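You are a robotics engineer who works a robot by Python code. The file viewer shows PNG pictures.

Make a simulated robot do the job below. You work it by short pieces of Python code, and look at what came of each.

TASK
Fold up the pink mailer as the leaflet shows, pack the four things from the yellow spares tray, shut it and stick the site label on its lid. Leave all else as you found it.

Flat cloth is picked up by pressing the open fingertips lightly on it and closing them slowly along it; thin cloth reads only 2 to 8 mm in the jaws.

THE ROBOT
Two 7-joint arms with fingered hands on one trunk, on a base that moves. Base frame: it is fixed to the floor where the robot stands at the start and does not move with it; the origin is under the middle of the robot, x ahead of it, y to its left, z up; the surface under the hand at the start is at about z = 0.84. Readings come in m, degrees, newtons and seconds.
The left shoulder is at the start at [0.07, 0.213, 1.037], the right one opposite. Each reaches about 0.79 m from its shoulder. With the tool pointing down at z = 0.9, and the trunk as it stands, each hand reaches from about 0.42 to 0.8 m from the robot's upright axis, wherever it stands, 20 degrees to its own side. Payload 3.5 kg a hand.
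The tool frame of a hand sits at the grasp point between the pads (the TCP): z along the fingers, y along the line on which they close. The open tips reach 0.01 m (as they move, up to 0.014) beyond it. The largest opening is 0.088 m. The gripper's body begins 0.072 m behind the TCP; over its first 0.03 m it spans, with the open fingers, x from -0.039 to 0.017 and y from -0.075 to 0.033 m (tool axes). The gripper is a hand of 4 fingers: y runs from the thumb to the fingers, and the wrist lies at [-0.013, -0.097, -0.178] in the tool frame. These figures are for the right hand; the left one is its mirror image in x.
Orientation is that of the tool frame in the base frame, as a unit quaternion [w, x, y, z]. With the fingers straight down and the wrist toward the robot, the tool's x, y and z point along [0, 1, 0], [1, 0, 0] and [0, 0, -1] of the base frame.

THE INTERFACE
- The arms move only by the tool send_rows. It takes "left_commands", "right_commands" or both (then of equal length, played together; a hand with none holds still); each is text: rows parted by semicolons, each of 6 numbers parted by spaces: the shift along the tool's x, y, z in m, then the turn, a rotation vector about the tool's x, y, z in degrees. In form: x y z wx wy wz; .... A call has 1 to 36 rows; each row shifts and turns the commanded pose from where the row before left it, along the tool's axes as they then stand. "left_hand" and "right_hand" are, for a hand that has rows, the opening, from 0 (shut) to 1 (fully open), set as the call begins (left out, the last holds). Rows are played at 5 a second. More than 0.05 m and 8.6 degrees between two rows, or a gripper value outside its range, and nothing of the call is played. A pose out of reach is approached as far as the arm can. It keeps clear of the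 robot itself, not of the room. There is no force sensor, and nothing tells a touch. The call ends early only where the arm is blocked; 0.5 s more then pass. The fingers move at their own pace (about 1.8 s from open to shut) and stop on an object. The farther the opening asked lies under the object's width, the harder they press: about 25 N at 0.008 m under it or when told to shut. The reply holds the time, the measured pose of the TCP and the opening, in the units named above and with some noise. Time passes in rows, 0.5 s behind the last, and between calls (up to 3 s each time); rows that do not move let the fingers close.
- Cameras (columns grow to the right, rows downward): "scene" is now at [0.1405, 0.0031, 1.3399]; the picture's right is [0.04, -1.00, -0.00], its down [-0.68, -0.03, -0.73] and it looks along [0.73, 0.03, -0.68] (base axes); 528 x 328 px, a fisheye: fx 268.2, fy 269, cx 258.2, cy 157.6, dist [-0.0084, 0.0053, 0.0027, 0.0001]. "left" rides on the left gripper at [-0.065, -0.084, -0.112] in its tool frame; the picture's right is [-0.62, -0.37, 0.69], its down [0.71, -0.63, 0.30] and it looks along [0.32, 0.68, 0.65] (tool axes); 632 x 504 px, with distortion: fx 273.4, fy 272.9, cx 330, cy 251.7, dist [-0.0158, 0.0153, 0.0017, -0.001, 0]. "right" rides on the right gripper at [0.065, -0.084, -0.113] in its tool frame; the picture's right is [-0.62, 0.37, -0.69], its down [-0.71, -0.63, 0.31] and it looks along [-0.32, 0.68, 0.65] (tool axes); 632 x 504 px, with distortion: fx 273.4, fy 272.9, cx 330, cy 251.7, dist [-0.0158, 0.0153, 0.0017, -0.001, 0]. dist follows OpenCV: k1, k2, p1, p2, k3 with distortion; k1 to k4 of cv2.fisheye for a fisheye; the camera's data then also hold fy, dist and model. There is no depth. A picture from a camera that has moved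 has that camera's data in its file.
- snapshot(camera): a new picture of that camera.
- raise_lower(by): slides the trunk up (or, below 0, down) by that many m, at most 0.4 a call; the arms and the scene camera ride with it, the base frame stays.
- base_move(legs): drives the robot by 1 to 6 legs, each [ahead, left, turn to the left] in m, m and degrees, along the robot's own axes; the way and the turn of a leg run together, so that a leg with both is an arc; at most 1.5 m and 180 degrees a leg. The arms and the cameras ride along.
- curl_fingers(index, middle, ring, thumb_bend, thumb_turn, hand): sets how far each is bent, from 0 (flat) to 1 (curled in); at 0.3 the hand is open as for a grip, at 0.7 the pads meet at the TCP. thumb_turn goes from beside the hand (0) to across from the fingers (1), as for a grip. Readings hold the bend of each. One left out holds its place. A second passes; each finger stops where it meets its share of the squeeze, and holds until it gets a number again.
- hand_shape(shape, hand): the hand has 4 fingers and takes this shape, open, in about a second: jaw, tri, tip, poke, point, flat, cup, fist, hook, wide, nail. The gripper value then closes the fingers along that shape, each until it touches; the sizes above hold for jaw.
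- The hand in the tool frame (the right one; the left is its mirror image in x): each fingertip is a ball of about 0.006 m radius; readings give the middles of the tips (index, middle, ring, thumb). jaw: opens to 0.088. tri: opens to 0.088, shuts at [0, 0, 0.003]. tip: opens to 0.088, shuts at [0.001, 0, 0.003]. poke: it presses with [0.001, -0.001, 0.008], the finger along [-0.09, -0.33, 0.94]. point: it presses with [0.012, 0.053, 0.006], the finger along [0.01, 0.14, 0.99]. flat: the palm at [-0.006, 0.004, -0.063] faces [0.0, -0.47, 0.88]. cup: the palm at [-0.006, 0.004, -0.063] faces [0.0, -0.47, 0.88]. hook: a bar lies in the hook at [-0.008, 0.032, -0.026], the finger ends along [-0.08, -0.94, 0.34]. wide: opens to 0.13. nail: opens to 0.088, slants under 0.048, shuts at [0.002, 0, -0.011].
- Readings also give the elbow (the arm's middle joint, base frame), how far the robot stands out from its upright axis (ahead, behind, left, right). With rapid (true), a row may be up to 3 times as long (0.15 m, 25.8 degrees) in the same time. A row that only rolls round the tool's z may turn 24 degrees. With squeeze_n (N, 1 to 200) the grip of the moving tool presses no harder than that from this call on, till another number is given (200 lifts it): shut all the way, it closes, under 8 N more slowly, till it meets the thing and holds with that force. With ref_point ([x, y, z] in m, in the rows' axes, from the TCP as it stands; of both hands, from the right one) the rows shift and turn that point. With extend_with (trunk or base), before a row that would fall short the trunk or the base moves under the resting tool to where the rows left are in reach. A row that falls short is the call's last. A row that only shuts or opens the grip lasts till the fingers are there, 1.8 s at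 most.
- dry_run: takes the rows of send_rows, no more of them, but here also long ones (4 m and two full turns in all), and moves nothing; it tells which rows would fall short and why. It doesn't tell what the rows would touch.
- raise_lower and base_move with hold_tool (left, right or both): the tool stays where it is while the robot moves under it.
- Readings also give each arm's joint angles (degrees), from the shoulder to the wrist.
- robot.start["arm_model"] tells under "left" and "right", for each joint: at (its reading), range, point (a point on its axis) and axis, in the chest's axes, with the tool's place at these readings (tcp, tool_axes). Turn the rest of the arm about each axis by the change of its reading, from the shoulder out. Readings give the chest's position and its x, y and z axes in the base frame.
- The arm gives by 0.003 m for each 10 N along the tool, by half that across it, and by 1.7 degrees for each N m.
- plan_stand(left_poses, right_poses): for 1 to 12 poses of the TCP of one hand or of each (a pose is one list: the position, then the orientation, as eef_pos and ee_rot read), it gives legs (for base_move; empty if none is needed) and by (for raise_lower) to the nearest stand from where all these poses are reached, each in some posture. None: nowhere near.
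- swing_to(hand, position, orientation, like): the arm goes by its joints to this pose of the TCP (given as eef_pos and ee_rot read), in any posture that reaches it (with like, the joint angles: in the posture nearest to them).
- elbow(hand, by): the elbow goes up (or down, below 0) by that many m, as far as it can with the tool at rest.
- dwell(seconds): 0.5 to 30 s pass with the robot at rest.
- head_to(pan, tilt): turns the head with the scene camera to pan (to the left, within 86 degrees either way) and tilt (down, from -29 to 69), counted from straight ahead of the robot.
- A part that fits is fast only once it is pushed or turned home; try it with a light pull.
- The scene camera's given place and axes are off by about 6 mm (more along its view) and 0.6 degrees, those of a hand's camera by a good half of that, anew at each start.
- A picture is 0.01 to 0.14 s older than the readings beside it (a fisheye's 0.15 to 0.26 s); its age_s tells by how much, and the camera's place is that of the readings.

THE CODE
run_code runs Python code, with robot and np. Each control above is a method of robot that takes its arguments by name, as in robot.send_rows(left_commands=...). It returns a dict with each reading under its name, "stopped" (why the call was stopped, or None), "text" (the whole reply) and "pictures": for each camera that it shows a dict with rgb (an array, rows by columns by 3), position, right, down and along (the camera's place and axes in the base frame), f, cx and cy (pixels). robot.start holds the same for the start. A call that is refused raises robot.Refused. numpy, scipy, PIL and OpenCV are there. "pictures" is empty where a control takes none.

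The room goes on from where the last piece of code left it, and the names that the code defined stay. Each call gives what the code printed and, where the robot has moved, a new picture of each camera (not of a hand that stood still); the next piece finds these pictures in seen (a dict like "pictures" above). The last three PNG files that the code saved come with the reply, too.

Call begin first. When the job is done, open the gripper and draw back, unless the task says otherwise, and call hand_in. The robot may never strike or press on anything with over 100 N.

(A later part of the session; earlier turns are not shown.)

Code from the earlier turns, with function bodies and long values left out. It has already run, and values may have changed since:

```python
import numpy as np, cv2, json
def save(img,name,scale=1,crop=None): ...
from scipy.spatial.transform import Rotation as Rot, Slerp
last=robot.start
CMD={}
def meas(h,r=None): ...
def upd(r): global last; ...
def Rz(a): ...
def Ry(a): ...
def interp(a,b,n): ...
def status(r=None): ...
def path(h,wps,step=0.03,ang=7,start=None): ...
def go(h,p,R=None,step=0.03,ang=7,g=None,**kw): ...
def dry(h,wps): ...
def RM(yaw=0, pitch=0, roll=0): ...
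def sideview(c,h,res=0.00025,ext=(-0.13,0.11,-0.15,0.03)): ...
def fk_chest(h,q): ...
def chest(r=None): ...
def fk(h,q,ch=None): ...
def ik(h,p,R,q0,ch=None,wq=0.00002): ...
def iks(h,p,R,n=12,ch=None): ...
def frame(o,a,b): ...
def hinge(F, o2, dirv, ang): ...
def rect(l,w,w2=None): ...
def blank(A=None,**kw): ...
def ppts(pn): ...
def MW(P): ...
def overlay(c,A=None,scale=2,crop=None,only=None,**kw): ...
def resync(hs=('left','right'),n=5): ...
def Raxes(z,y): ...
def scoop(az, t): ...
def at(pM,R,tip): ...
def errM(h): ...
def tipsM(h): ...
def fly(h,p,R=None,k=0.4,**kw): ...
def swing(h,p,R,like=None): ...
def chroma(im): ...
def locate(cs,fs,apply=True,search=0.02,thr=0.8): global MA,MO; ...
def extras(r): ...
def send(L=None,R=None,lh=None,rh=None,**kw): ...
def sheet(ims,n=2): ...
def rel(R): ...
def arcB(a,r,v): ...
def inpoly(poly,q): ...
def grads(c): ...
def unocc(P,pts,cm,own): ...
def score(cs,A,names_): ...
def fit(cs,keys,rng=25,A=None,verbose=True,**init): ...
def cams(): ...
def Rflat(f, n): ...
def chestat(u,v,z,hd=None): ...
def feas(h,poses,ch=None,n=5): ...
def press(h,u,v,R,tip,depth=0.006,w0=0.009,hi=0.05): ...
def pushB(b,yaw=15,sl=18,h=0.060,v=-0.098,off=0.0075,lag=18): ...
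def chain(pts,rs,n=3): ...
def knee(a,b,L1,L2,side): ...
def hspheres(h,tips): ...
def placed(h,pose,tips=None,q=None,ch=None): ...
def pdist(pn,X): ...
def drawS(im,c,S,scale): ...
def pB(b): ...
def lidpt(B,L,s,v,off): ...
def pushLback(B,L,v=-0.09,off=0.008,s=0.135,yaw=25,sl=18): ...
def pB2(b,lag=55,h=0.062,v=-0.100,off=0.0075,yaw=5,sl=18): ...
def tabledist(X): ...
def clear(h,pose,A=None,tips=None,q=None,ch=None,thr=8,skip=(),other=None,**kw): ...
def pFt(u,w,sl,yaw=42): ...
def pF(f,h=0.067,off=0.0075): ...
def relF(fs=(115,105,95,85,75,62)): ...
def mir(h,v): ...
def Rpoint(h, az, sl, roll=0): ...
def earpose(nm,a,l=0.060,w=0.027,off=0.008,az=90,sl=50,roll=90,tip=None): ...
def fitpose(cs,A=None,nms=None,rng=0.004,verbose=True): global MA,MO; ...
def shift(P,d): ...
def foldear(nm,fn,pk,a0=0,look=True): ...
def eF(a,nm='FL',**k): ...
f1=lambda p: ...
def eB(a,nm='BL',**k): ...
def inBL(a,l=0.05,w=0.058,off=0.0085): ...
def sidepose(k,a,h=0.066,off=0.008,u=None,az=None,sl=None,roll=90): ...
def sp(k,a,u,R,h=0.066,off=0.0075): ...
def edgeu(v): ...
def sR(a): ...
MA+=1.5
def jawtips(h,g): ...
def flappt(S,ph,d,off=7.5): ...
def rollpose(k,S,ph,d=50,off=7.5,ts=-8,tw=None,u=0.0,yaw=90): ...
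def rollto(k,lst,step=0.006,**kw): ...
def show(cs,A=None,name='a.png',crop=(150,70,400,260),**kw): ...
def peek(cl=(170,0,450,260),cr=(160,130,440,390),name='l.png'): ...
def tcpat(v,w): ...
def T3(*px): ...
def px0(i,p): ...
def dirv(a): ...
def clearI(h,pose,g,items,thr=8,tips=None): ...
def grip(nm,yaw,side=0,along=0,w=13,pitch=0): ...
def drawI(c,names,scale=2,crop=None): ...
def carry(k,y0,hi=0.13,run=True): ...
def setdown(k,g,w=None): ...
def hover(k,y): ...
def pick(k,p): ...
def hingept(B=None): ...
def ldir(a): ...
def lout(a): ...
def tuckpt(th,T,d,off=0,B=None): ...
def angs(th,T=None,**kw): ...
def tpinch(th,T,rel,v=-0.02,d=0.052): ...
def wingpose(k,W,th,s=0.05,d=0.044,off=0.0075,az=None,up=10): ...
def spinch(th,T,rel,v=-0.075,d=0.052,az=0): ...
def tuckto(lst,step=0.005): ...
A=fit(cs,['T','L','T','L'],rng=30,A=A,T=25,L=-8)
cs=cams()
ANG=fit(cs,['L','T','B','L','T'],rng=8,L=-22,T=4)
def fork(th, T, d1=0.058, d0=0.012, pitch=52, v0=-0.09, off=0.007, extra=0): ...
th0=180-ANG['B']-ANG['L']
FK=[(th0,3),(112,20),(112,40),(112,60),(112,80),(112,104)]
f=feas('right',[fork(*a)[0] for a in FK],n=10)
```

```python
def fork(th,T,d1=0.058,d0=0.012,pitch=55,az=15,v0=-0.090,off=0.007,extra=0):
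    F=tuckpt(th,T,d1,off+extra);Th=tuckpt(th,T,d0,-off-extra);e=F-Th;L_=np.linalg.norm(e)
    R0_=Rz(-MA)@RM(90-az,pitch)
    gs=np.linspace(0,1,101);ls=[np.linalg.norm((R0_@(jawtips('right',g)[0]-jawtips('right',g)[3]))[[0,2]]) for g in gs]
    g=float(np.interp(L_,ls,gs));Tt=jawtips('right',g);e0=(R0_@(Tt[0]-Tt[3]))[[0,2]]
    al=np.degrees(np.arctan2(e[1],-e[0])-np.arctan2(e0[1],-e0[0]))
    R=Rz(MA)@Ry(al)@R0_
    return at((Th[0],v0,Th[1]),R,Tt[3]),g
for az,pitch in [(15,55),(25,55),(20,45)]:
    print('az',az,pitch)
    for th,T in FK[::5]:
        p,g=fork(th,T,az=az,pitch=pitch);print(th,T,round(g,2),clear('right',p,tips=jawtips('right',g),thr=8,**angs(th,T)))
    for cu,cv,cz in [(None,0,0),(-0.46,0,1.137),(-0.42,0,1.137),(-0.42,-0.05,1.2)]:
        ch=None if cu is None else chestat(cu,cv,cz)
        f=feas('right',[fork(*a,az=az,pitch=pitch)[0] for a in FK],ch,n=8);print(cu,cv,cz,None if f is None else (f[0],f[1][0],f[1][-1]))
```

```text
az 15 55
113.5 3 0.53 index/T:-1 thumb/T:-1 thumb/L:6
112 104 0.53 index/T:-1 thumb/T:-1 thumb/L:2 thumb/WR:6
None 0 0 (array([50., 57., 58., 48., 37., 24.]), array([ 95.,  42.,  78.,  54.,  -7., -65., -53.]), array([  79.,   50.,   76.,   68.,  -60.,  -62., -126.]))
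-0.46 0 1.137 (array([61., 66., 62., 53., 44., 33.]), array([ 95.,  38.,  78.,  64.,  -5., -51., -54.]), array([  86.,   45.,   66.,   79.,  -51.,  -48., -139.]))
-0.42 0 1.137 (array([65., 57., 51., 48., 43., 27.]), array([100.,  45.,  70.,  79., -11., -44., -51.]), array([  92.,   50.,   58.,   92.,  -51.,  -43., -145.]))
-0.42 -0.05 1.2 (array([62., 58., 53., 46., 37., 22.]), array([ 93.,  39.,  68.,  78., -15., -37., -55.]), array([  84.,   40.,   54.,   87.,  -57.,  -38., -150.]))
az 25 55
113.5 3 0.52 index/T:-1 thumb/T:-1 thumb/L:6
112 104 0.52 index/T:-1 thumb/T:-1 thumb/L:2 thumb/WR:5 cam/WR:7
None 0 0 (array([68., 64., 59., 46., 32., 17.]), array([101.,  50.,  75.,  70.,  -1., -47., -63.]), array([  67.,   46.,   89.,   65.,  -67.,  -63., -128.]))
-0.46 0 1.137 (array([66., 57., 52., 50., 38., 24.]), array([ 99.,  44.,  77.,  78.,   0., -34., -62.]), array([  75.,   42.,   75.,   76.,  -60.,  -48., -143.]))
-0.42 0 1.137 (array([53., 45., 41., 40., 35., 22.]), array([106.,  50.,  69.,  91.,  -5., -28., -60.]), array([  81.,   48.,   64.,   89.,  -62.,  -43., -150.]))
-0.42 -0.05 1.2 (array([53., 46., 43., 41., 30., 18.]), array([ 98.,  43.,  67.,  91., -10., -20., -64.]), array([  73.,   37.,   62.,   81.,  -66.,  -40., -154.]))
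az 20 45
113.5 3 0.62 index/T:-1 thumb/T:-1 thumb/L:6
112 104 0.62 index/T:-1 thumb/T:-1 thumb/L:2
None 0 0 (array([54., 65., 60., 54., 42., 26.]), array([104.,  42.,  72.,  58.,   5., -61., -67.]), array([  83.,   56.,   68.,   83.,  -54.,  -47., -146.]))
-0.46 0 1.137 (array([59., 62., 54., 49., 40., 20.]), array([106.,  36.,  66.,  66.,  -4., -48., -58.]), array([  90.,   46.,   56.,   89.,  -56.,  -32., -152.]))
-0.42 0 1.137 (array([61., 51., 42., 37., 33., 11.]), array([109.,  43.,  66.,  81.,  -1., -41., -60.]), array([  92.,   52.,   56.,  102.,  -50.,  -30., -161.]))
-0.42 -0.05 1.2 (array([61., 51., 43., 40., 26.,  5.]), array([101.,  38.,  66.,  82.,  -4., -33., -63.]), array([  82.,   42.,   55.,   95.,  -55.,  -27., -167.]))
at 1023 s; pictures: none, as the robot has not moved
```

```python
KW=dict(az=18,pitch=50)
e0,g=fork(th0,4,d0=0.016,d1=0.0538,extra=0.008,v0=-0.175,**KW);e1,_=fork(th0,4,d0=0.016,d1=0.0538,extra=0.008,v0=-0.088,**KW)
rows=path('right',[shift(CMD['right'],(0,-0.02,0.01)),e0],step=0.02,ang=7)+interp(e0,e1,6)
print(g,[(i,x) for i,r in enumerate(rows) for x in [clear('right',r,tips=jawtips('right',g),thr=5)] if x])
dry('right',[e0,e1]+[fork(*a,**KW)[0] for a in FK])
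send(R=rows[:-6],rh=g);fly('right',*e0);go('right',*e1,step=0.012);print(errM('right'),tipsM('right')[[0,3]],last['right_opening'])
def forkto(lst):
    send(R=path('right',[fork(*a,v0=-0.088,**KW)[0] for a in lst],step=0.005,ang=3));print(lst[-1],errM('right'),errM('left'),np.degrees(Rot.from_matrix(CMD['right'][1].T@meas('right')[1]).as_rotvec()).round(1),(np.array(last['right_fingertips'])[[0,3]]*1000).tolist())
forkto([(th0,4)]);forkto([(113,15),(112,25)]);forkto([(112,35),(112,45)])
cs=cams()
A=fit(cs,['T','L','T','L'],rng=22,**angs(110,35))
show(cs,A,'b.png',crop=(190,40,440,230))
```

```text
0.5755241347328858 []
every row is in reach
[-0.3  1.4  0.4] [[176.9 -47.  267.7]
 [136.6 -85.5 241.6]] 0.0501
(113.5, 4) [-0.7  0.3  0.7] [-0.8 -0.3  1.6] [-0.1  0.   0.4] [[5.8, 31.6, 2.8], [0.7, -32.099999999999994, 3.0]]
(112, 25) [-0.6  0.1  2.2] [-0.6 -0.4  1.6] [0.2 0.1 0.5] [[4.2, 31.099999999999998, 3.3], [4.3, -27.900000000000002, 3.3]]
(112, 45) [-2.   0.4  3.5] [-0.6 -0.4  1.6] [ 0.3 -0.2  0.4] [[3.9, 32.5, 3.7], [3.8, -29.9, 3.3]]
{'T': 34.5, 'L': -15.0}
at 1035 s; pictures: scene, right, b.png
```

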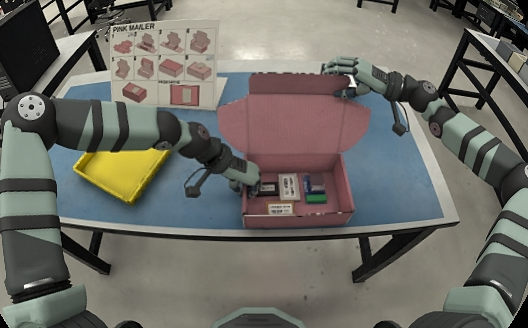

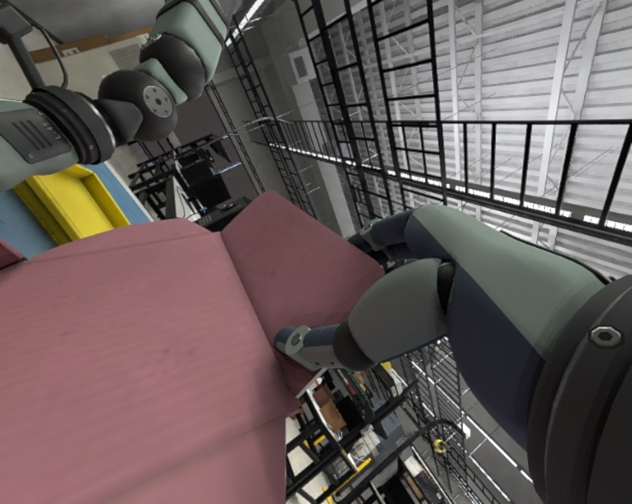

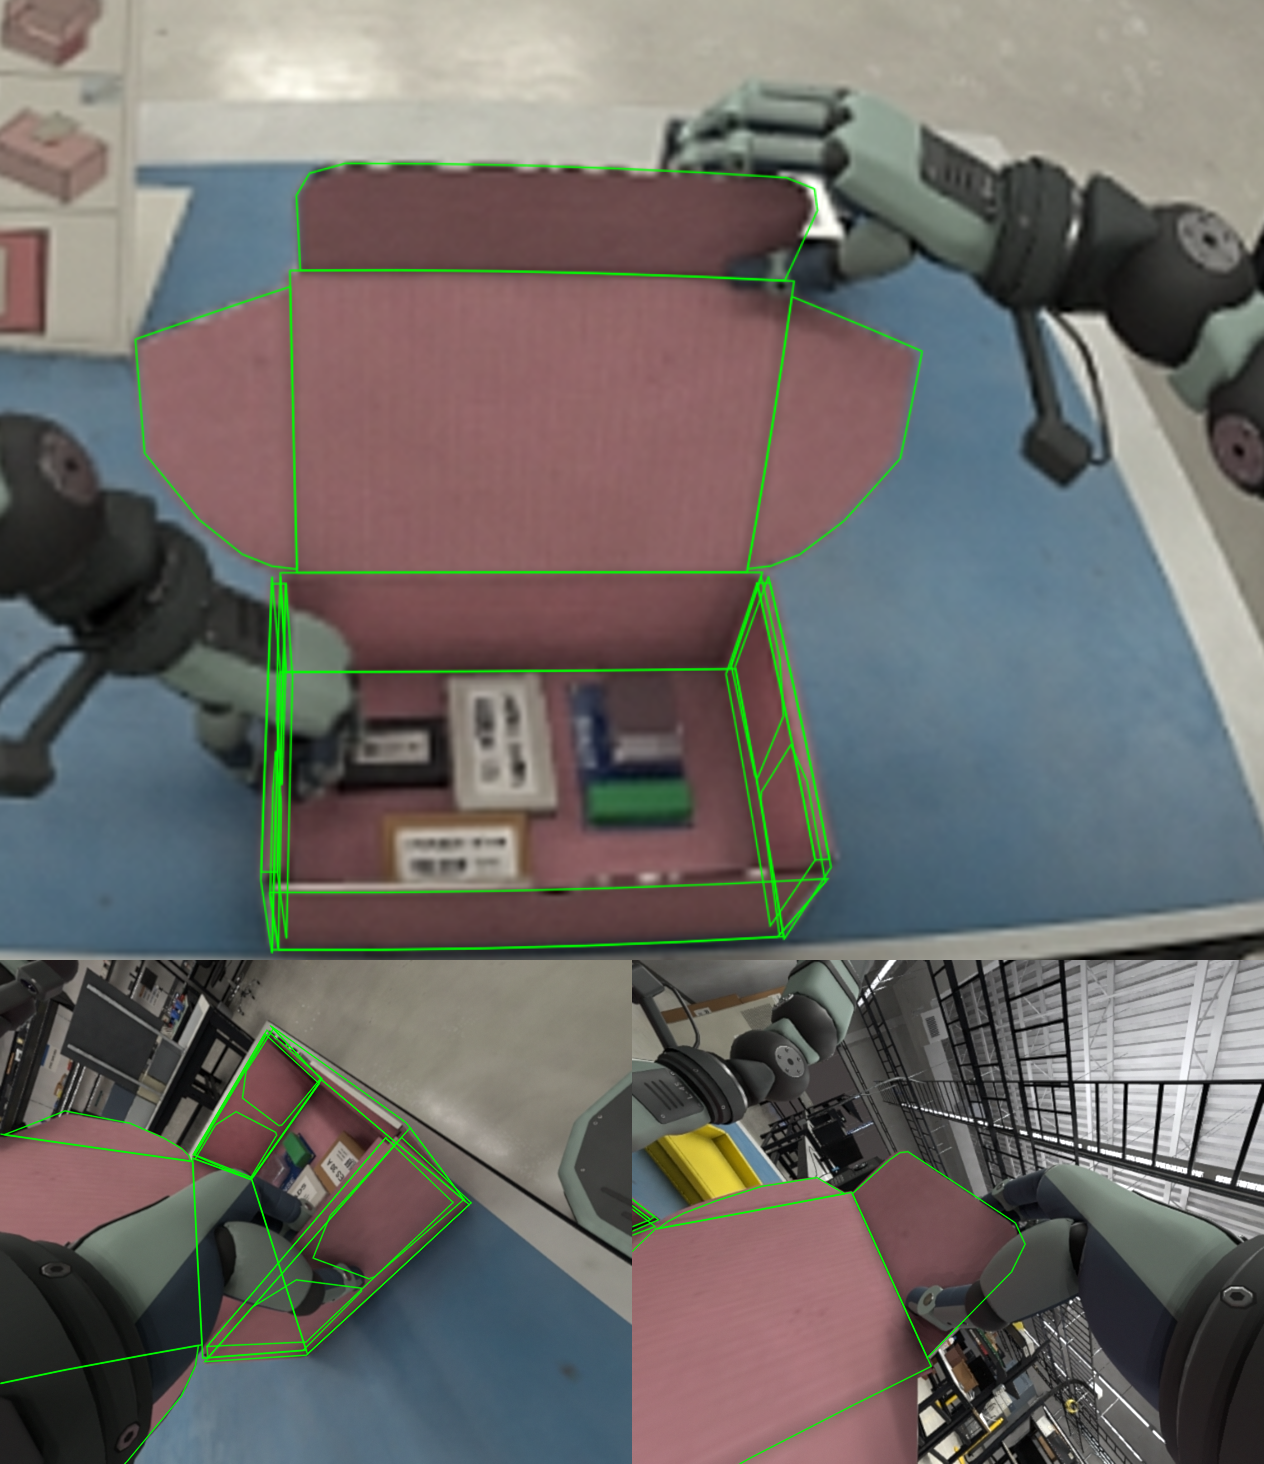

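```python
forkto([(112,55),(112,65)]);forkto([(112,75),(112,85)]);forkto([(112,92),(112,100)])
cs=cams()
A=fit(cs,['T','L','T','L'],rng=15,**angs(110,92))
show(cs,A,'b.png',crop=(190,40,440,230))
```

```text
(112, 65) [-2.   0.8  1.9] [-0.4 -0.3  1.7] [-0.1 -0.2  0.2] [[3.9, 32.5, 3.7], [1.8, -30.200000000000003, 3.4]]
(112, 85) [-2.   0.   0.9] [-0.4 -0.3  1.7] [ 0.2 -0.3  0.2] [[4.0, 32.2, 2.5], [0.9, -30.700000000000003, 3.2]]
(112, 100) [-2.2 -0.5  0.3] [-0.5 -0.3  1.5] [ 0.6 -0.1  0.2] [[4.0, 32.2, 2.5], [0.9, -30.700000000000003, 3.2]]
{'T': 96.0, 'L': -18.0}
at 1041 s; pictures: scene, right, b.png
```

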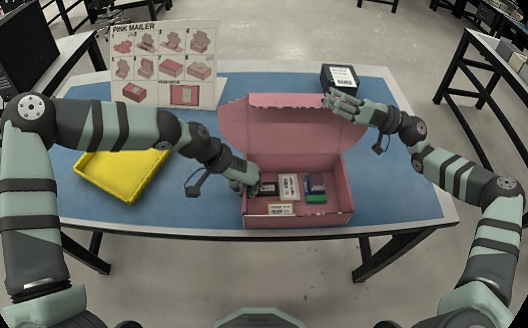

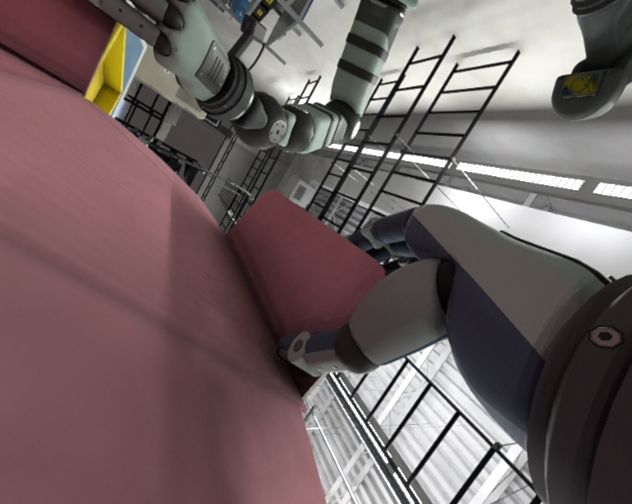

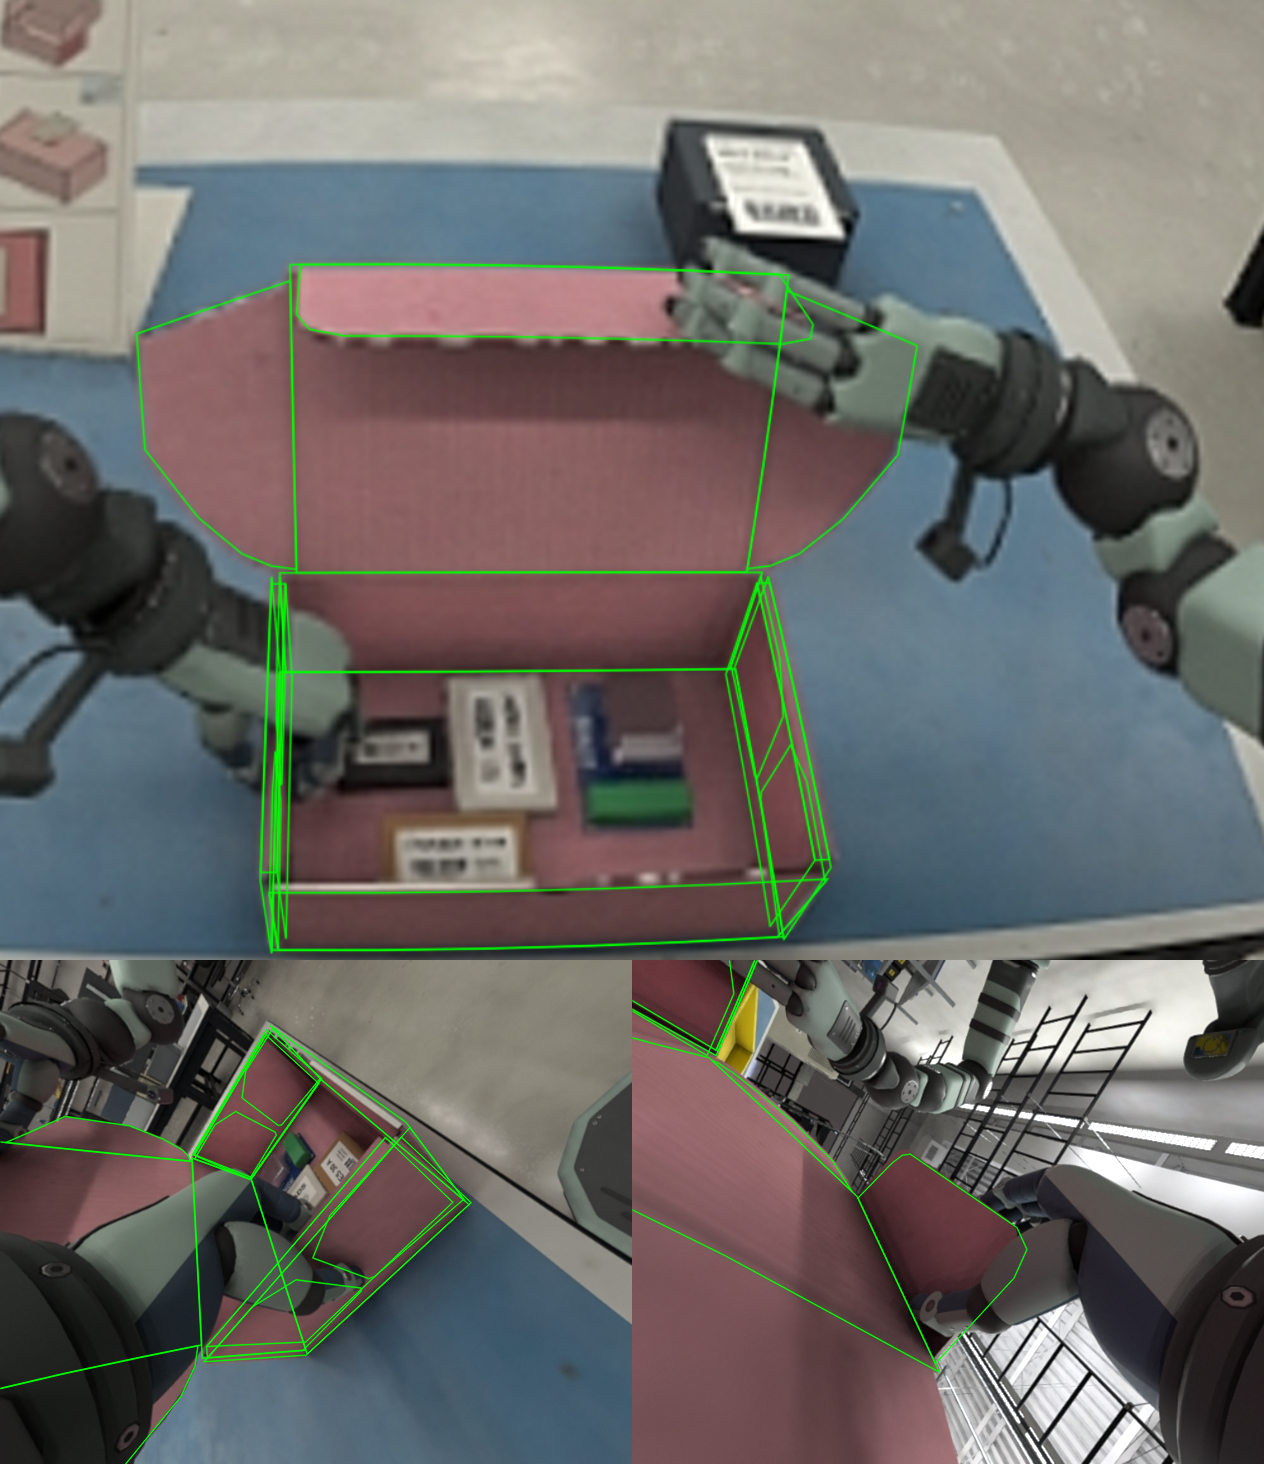

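```python
forkto([(112,105)])
forkto([(112,90),(112,75),(112,66)])
x1,_=fork(112,62,d0=0.016,d1=0.0538,extra=0.008,v0=-0.088,**KW);x0,_=fork(112,62,d0=0.016,d1=0.0538,extra=0.008,v0=-0.185,**KW)
go('right',*x1,step=0.005,ang=3)
cs=cams();A=fit(cs,['T','L','T','L'],rng=15,**angs(112,65))
go('right',*x0,step=0.012)
cs=cams();A=fit(cs,['T','L','B','T','L'],rng=12,A=A)
show(cs,A,'b.png',crop=(190,40,440,230))
```

```text
(112, 105) [-2.1 -0.3  0.9] [-0.6 -0.4  1.4] [ 0.3 -0.1  0.1] [[4.0, 32.2, 2.5], [0.9, -30.700000000000003, 3.2]]
(112, 66) [-1.4  1.  -0.6] [-0.6 -0.4  1.3] [ 0.2 -0.1  0.3] [[5.5, 30.4, 2.6], [0.9, -30.700000000000003, 3.2]]
{'T': 73.0, 'L': -17.5}
{'T': 70.5, 'L': -20.5, 'B': 88.5}
at 1050 s; pictures: scene, right, b.png
```

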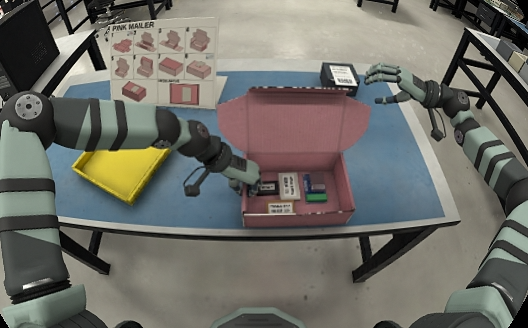

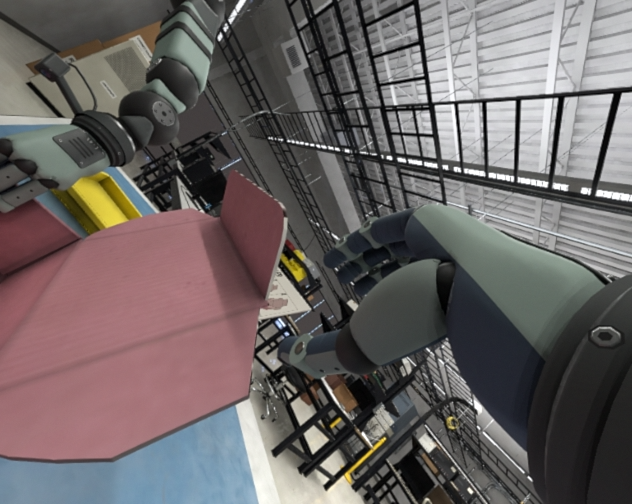

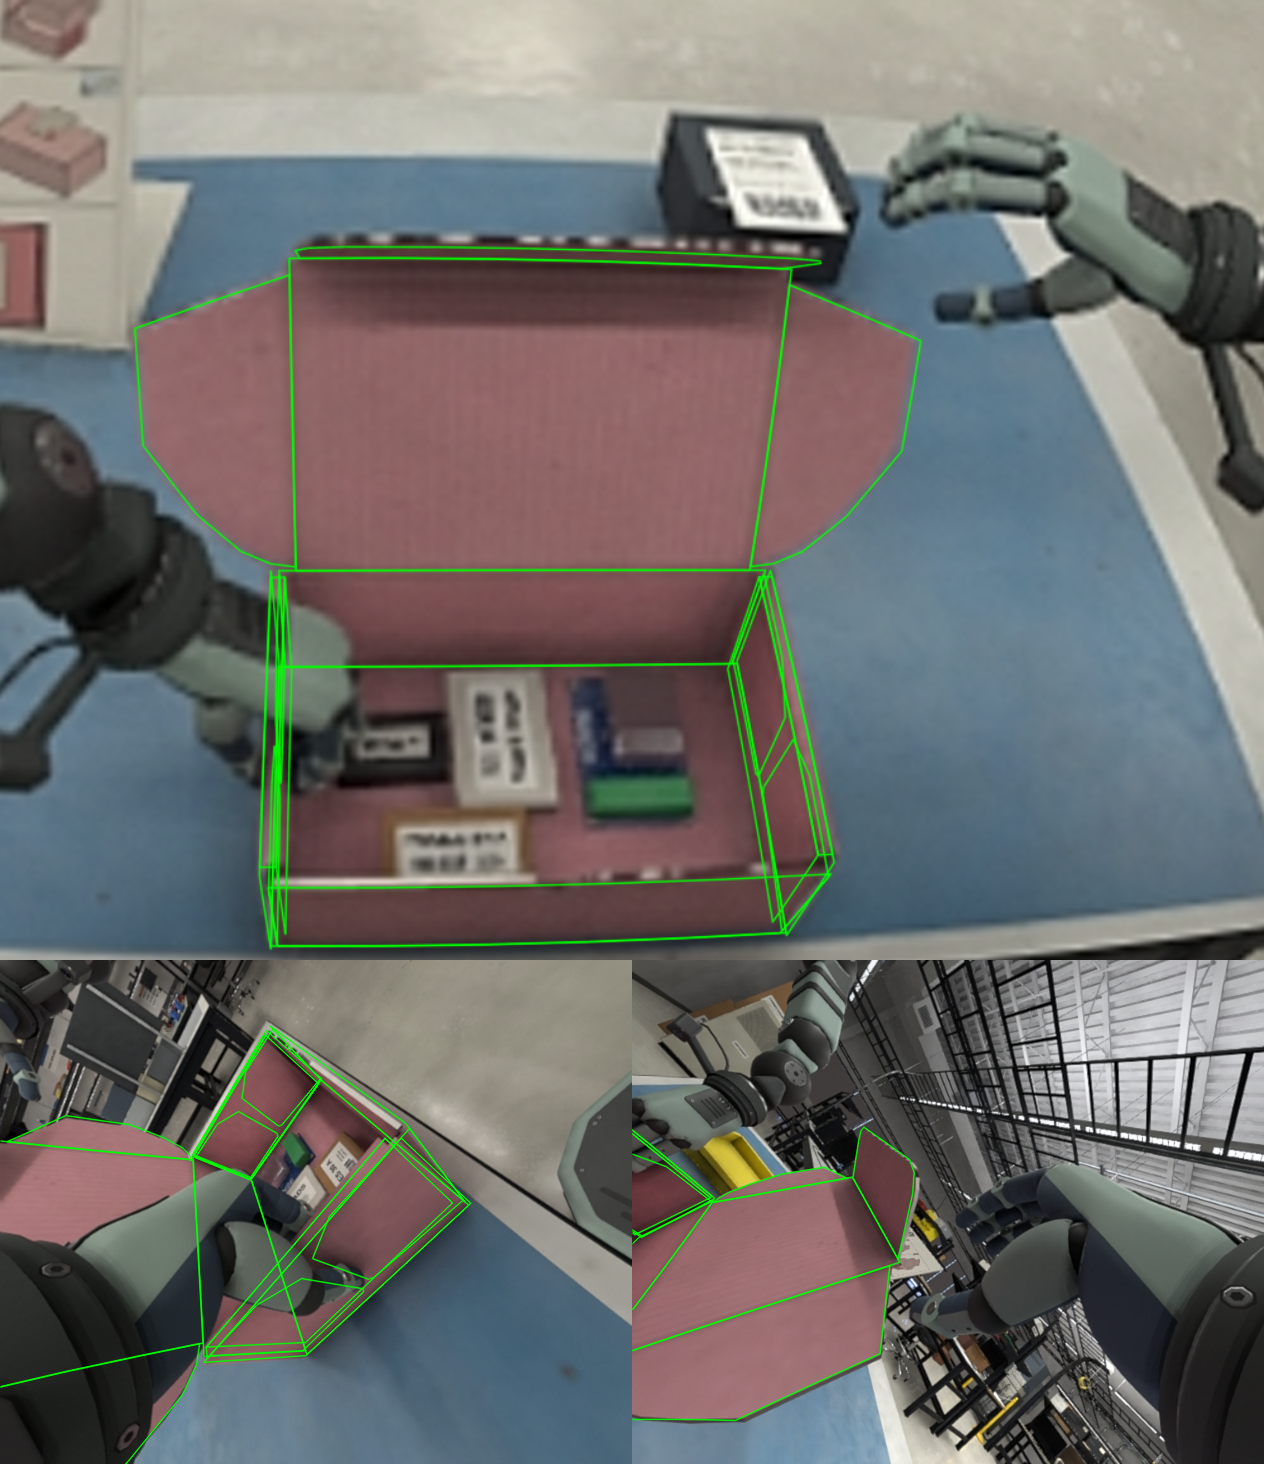

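```python
ANG=A;ANG['T']=69;th0=180-ANG['B']-ANG['L']
hs=spinch(th0,0,0,v=-0.27,d=-0.06)
dry('right',[shift(CMD['right'],(0,-0.06,0)),hs])
fly('right',*shift(CMD['right'],(0,-0.06,0)));fly('right',*hs,ang=8)
send(R=[CMD['right']]*2,rh=0.5)
upd(robot.curl_fingers(thumb_bend=0.45,thumb_turn=1.0,index=0.9,middle=0.9,ring=0.9,hand='right'));upd(robot.dwell(seconds=1.5))
print(last['right_bend'],np.array(last['right_fingertips'])*1000)
cs=cams();save(cs[0]['rgb'],'s.png',5,(340,60,528,200));status()
```

```text
every row is in reach
[0.88, 0.9, 0.9, 0.39, 1.0] [[  3.9 -13.9 -29.3]
 [ -8.  -11.7 -32.8]
 [-20.9 -13.7 -37.4]
 [ -0.5 -33.4   2.8]]
left pos [0.5686 0.1718 0.8821] err [-0.0009 -0.0001  0.0012] angerr 0.2 open 0.004 jaw q [116.2, 23.6, 42.6, 103.8, 11.2, -20.8, -92.2]
right pos [ 0.567  -0.2377  1.0077] err [-0.0016  0.0009  0.0004] angerr 0.3 open 0.0229 fingers q [80.3, 68.9, 83.5, 62.8, 4.0, -59.2, 2.7]
t 1057.8 base [0.1328, 0.2844, -18.2] chest [0.1337, 0.282, 1.1427] stopped None
at 1058 s; pictures: scene, right, s.png
```

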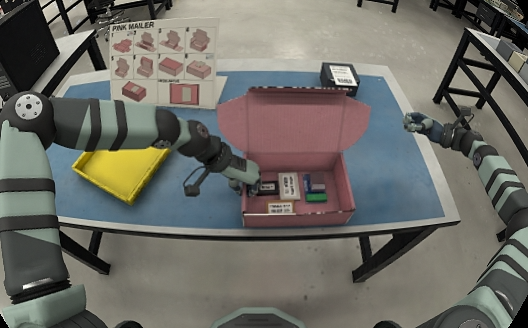

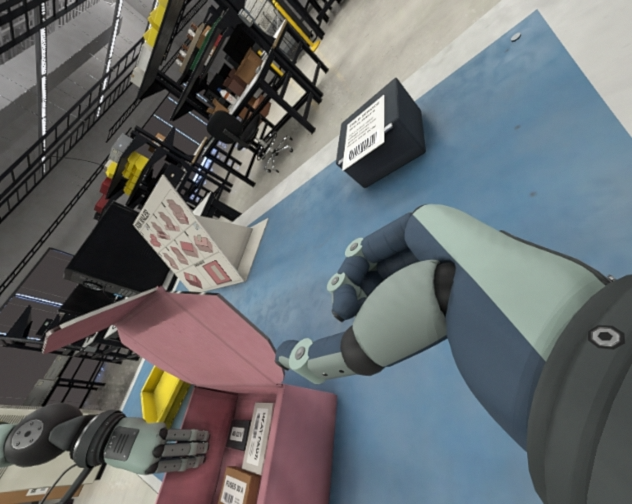

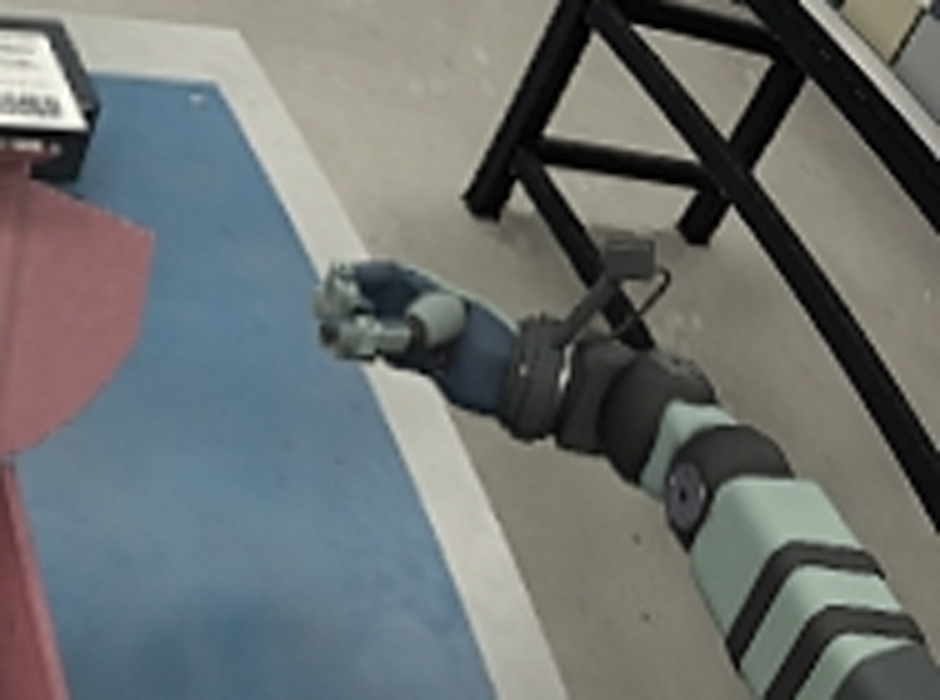

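```python
upd(robot.curl_fingers(thumb_bend=0.35,hand='right'));upd(robot.dwell(seconds=0.8))
FT=np.array(last['right_fingertips']);print(last['right_bend'],FT*1000)
def wfork(k,W,th,az,FT,s=0.102,d=0.052,off=0.007,up=0,dv=0):
    sv=-1 if k=='R' else 1;r=np.radians(W)
    lat=d*np.cos(r)+off*np.sin(r);n=d*np.sin(r)-off*np.cos(r)
    p=hingept()+s*ldir(th)-n*lout(th)
    e=ldir(th);o=lout(th);E=np.array([e[0],0,e[1]]);O=np.array([o[0],0,o[1]]);I=np.array([0,-sv,0.])
    z=I*np.cos(np.radians(az))+O*np.sin(np.radians(az));y=O*np.cos(np.radians(az))-I*np.sin(np.radians(az))
    R=np.c_[np.cross(y,z),y,z]
    ax=np.cross(z,-E);R=Rot.from_rotvec(ax*np.radians(up)).as_matrix()@R
    return at((p[0],sv*(0.112+lat+dv),p[1]),Rz(MA)@R,FT[0])
def forkang(FT,off=0.007):
    o=[]
    for i in range(3):
        v=FT[i]-FT[3];o.append(np.degrees(np.arctan2(v[1],-v[2])-np.arcsin(2*off/np.hypot(v[1],v[2]))))
    return o
print(forkang(FT));a0=min(forkang(FT))
WS=[(0,a0),(15,a0+15),(30,a0+30),(45,a0+45),(60,a0+48),(80,a0+42),(100,a0+34),(115,a0+30),(128,a0+28)]
ps=[wfork('R',W,th0,az,FT) for W,az in WS]
q=np.array(last['right_joint angles']);oth=placed('left',CMD['left'])
for (W,az),p in zip(WS,ps):
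    q,e=ik('right',*p,q);print(W,round(az),np.round(q),round(e*1000),clear('right',p,tips=FT,q=q,other=oth,thr=9,WR=W))
e1=wfork('R',0,th0,2,FT,off=0.0155);e0=wfork('R',0,th0,2,FT,off=0.0155,dv=0.065)
print(clear('right',e1,tips=FT,thr=15,WR=1));dry('right',[e0,e1]+ps)
```

```text
[0.9, 0.9, 0.9, 0.33, 1.0] [[  4.3 -11.9 -32.9]
 [ -8.  -11.7 -32.8]
 [-20.9 -13.7 -37.4]
 [  0.5 -45.6   3.2]]
[np.float64(26.562372115582537), np.float64(26.83270370015297), np.float64(22.424858568864583)]
0 22 [ 82.  69.  84. 100.   6.  -0.   6.] 0 ring/WR:-4 index/WR:0 middle/WR:0 thumb/WR:3 thumb/L:4
15 37 [ 84.  71.  84. 112.  10.  24.   9.] 0 ring/WR:-4 index/WR:0 middle/WR:0 thumb/WR:3 thumb/L:4
30 52 [ 86.  69.  85. 120.  20.  48.  17.] 0 ring/WR:-4 index/WR:-1 middle/WR:0 thumb/WR:3 thumb/L:4
45 67 [ 84.  54.  97. 121.  71.  69.  60.] 0 ring/WR:-4 index/WR:-1 middle/WR:0 thumb/WR:3 thumb/L:4
60 70 [115.  37.  57. 122.  83.  60. 102.] 0 ring/WR:-3 index/WR:0 middle/WR:0 thumb/WR:2
80 64 [116.  41.  57. 126.  72.  61.  90.] 0 thumb/WR:-2 ring/WR:-1 index/WR:0 middle/WR:0
100 56 [119.  49.  53. 128.  45.  60.  64.] 0 thumb/WR:-6 ring/WR:-2 index/WR:-1 middle/WR:-1
115 52 [118.  50.  51. 128.  33.  58.  54.] 0 index/WR:-6 middle/WR:-6 thumb/WR:-6 ring/WR:-5
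128 50 [117.  50.  51. 126.  28.  57.  50.] 0 index/WR:-7 middle/WR:-7 ring/WR:-7 thumb/WR:-3
thumb/WR:-7 ring/WR:7 index/WR:9 middle/WR:9 thumb/L:15
every row is in reach
at 1060 s; pictures: scene, right
```

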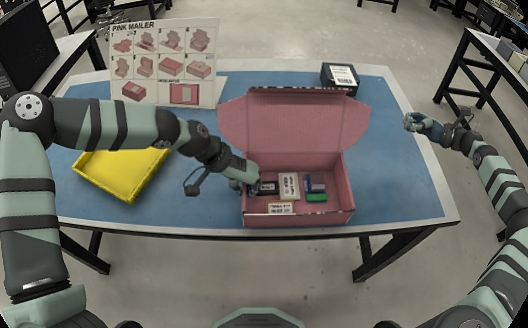

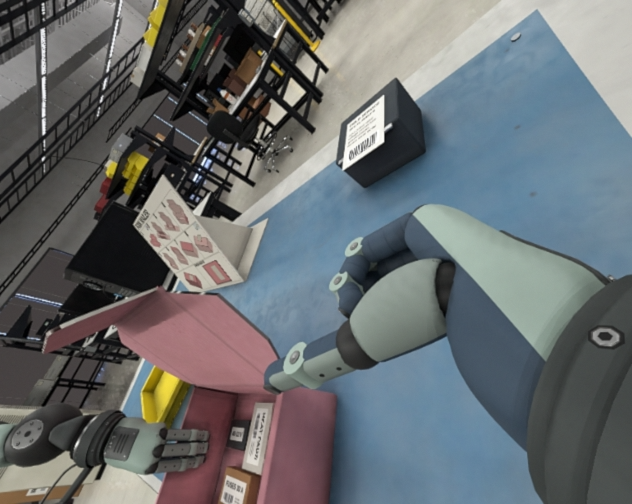

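```python
go('left',*shift(CMD['left'],(0,0,-0.003)),step=0.002,g=0.0,squeeze_n=22);print(errM('left'))
upd(robot.curl_fingers(thumb_bend=0.22,hand='right'));upd(robot.dwell(seconds=0.8))
FT2=np.array(last['right_fingertips']);print(last['right_bend'],FT2[3]*1000)
e1=wfork('R',1,th0,22,FT,off=0.017,d=0.053);e0=wfork('R',1,th0,22,FT,off=0.017,dv=0.075)
rows=path('right',[e0],step=0.03)+interp(e0,e1,7)
print([(i,x) for i,r in enumerate(rows) for x in [clear('right',r,tips=FT2,thr=7)] if x])
fly('right',*e0);go('right',*e1,step=0.012);print(errM('right'))
cs=cams();A=fit(cs,['L','WR','L','WR'],rng=6);show(cs,A,'b.png',crop=(220,40,470,230))
```

```text
[-0.2 -0.7  4.1]
[0.9, 0.9, 0.9, 0.26, 1.0] [  0.7 -56.1  -1.2]
[(4, 'thumb/WR:4'), (5, 'thumb/WR:4'), (6, 'thumb/WR:4'), (7, 'thumb/WR:4'), (8, 'thumb/WR:4'), (9, 'thumb/WR:3 ring/WR:7'), (10, 'thumb/WR:1 ring/WR:7')]
[-1.4  0.1  2. ]
{'L': -22.5, 'WR': 2.0}
at 1066 s; pictures: scene, right, b.png
```

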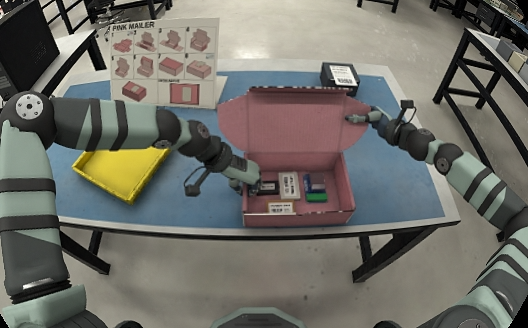

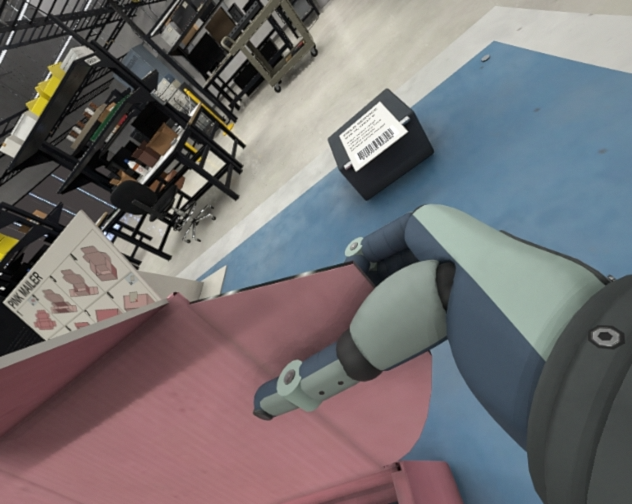

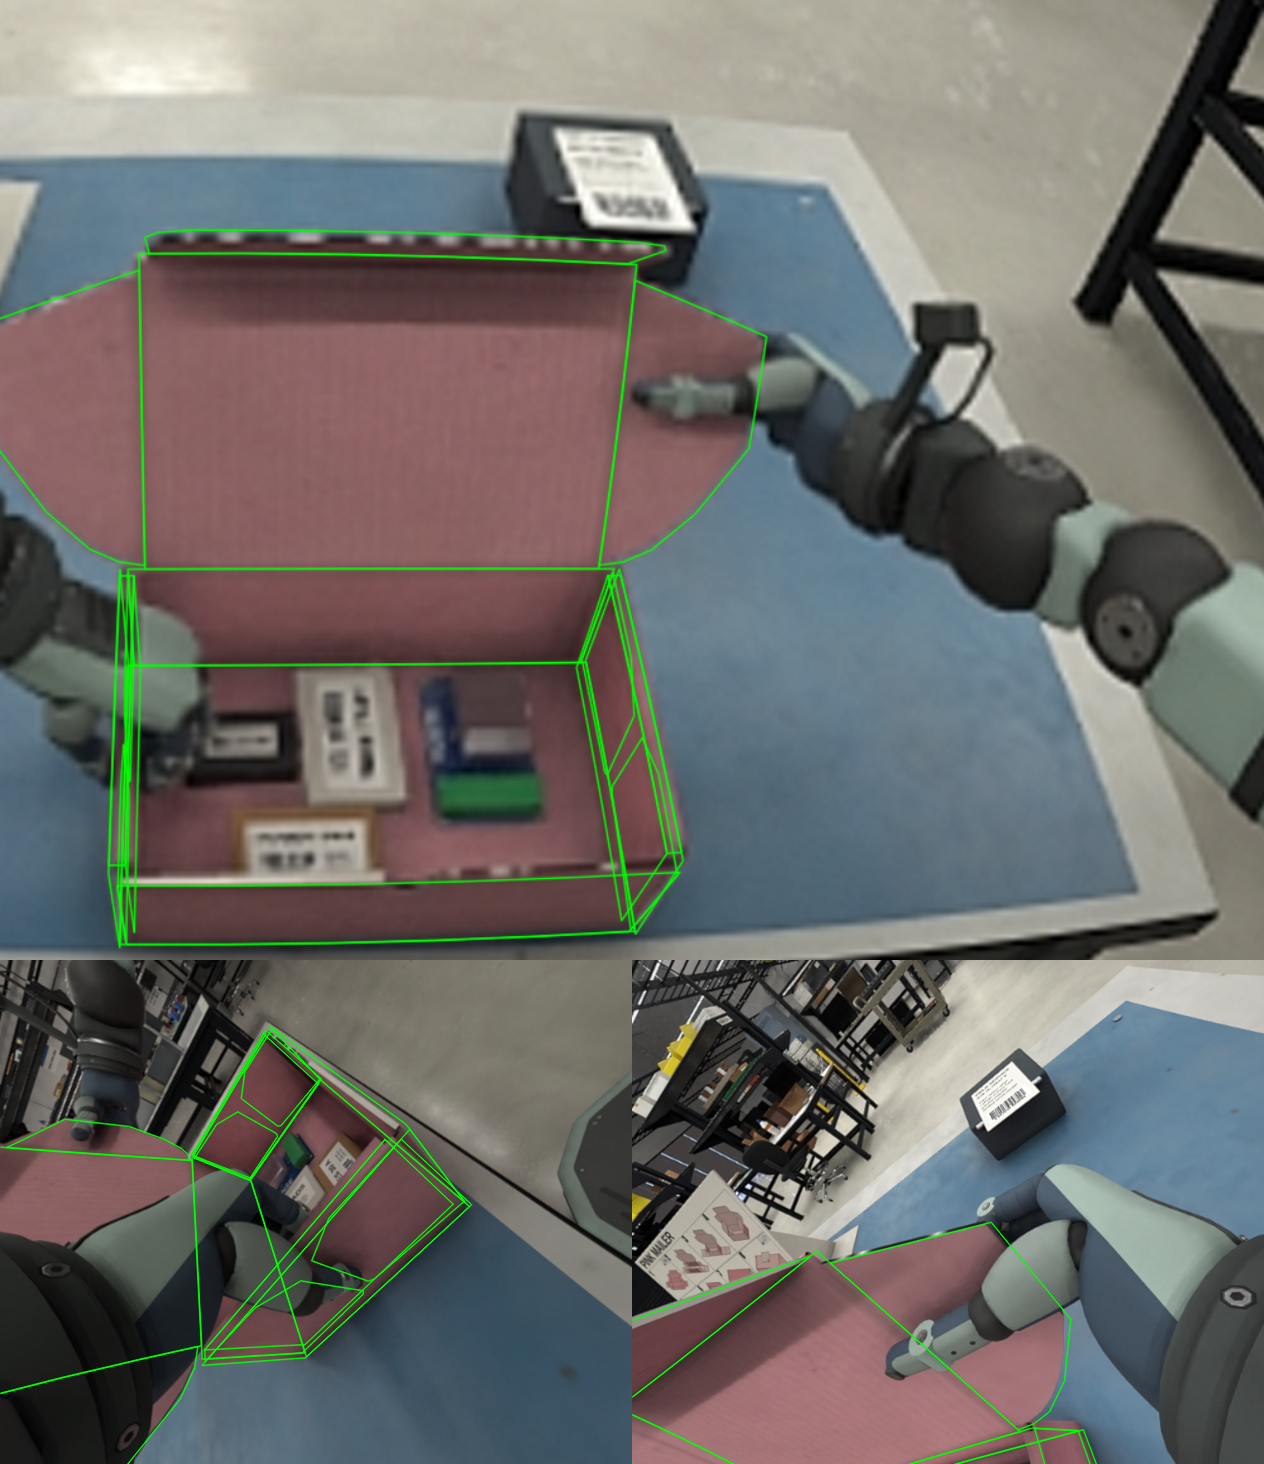

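```python
go('right',*wfork('R',1,th0,22,FT,off=0.009,d=0.054),step=0.004)
upd(robot.curl_fingers(thumb_bend=0.37,hand='right'))
FT=np.array(last['right_fingertips']);print(last['right_bend'],FT*1000,forkang(FT))
def wsweep(k,lst,FT,**kw):
    h='right' if k=='R' else 'left'
    rows=path(h,[wfork(k,W,th0,az,FT,**kw) for W,az in lst],step=0.005,ang=3)
    send(**{('R' if k=='R' else 'L'):rows});print(lst[-1],errM('right'),errM('left'),last[h+'_bend'])
wsweep('R',[(2,24),(12,34),(25,47)],FT,d=0.054)
wsweep('R',[(38,60),(50,69)],FT,d=0.054)
cs=cams();A=fit(cs,['WR','L','WR','L'],rng=20,WR=40);show(cs,A,'b.png',crop=(220,40,470,230))
```

```text
[0.9, 0.9, 0.9, 0.37, 1.0] [[  4.3 -11.9 -32.9]
 [ -8.  -11.7 -32.8]
 [-21.2 -15.7 -36. ]
 [  3.1 -42.1   3.3]] [np.float64(22.561130860851804), np.float64(22.844914801591283), np.float64(16.691443116436325)]
(25, 47) [-0.8 -0.6  0.8] [ 0.2 -0.8  3.8] [0.9, 0.9, 0.91, 0.37, 1.0]
(50, 69) [-1.8  4.   1. ] [-0.2 -0.2  4.1] [0.9, 0.9, 0.89, 0.37, 1.0]
{'WR': 45.0, 'L': -17.5}
at 1073 s; pictures: scene, right, b.png
```

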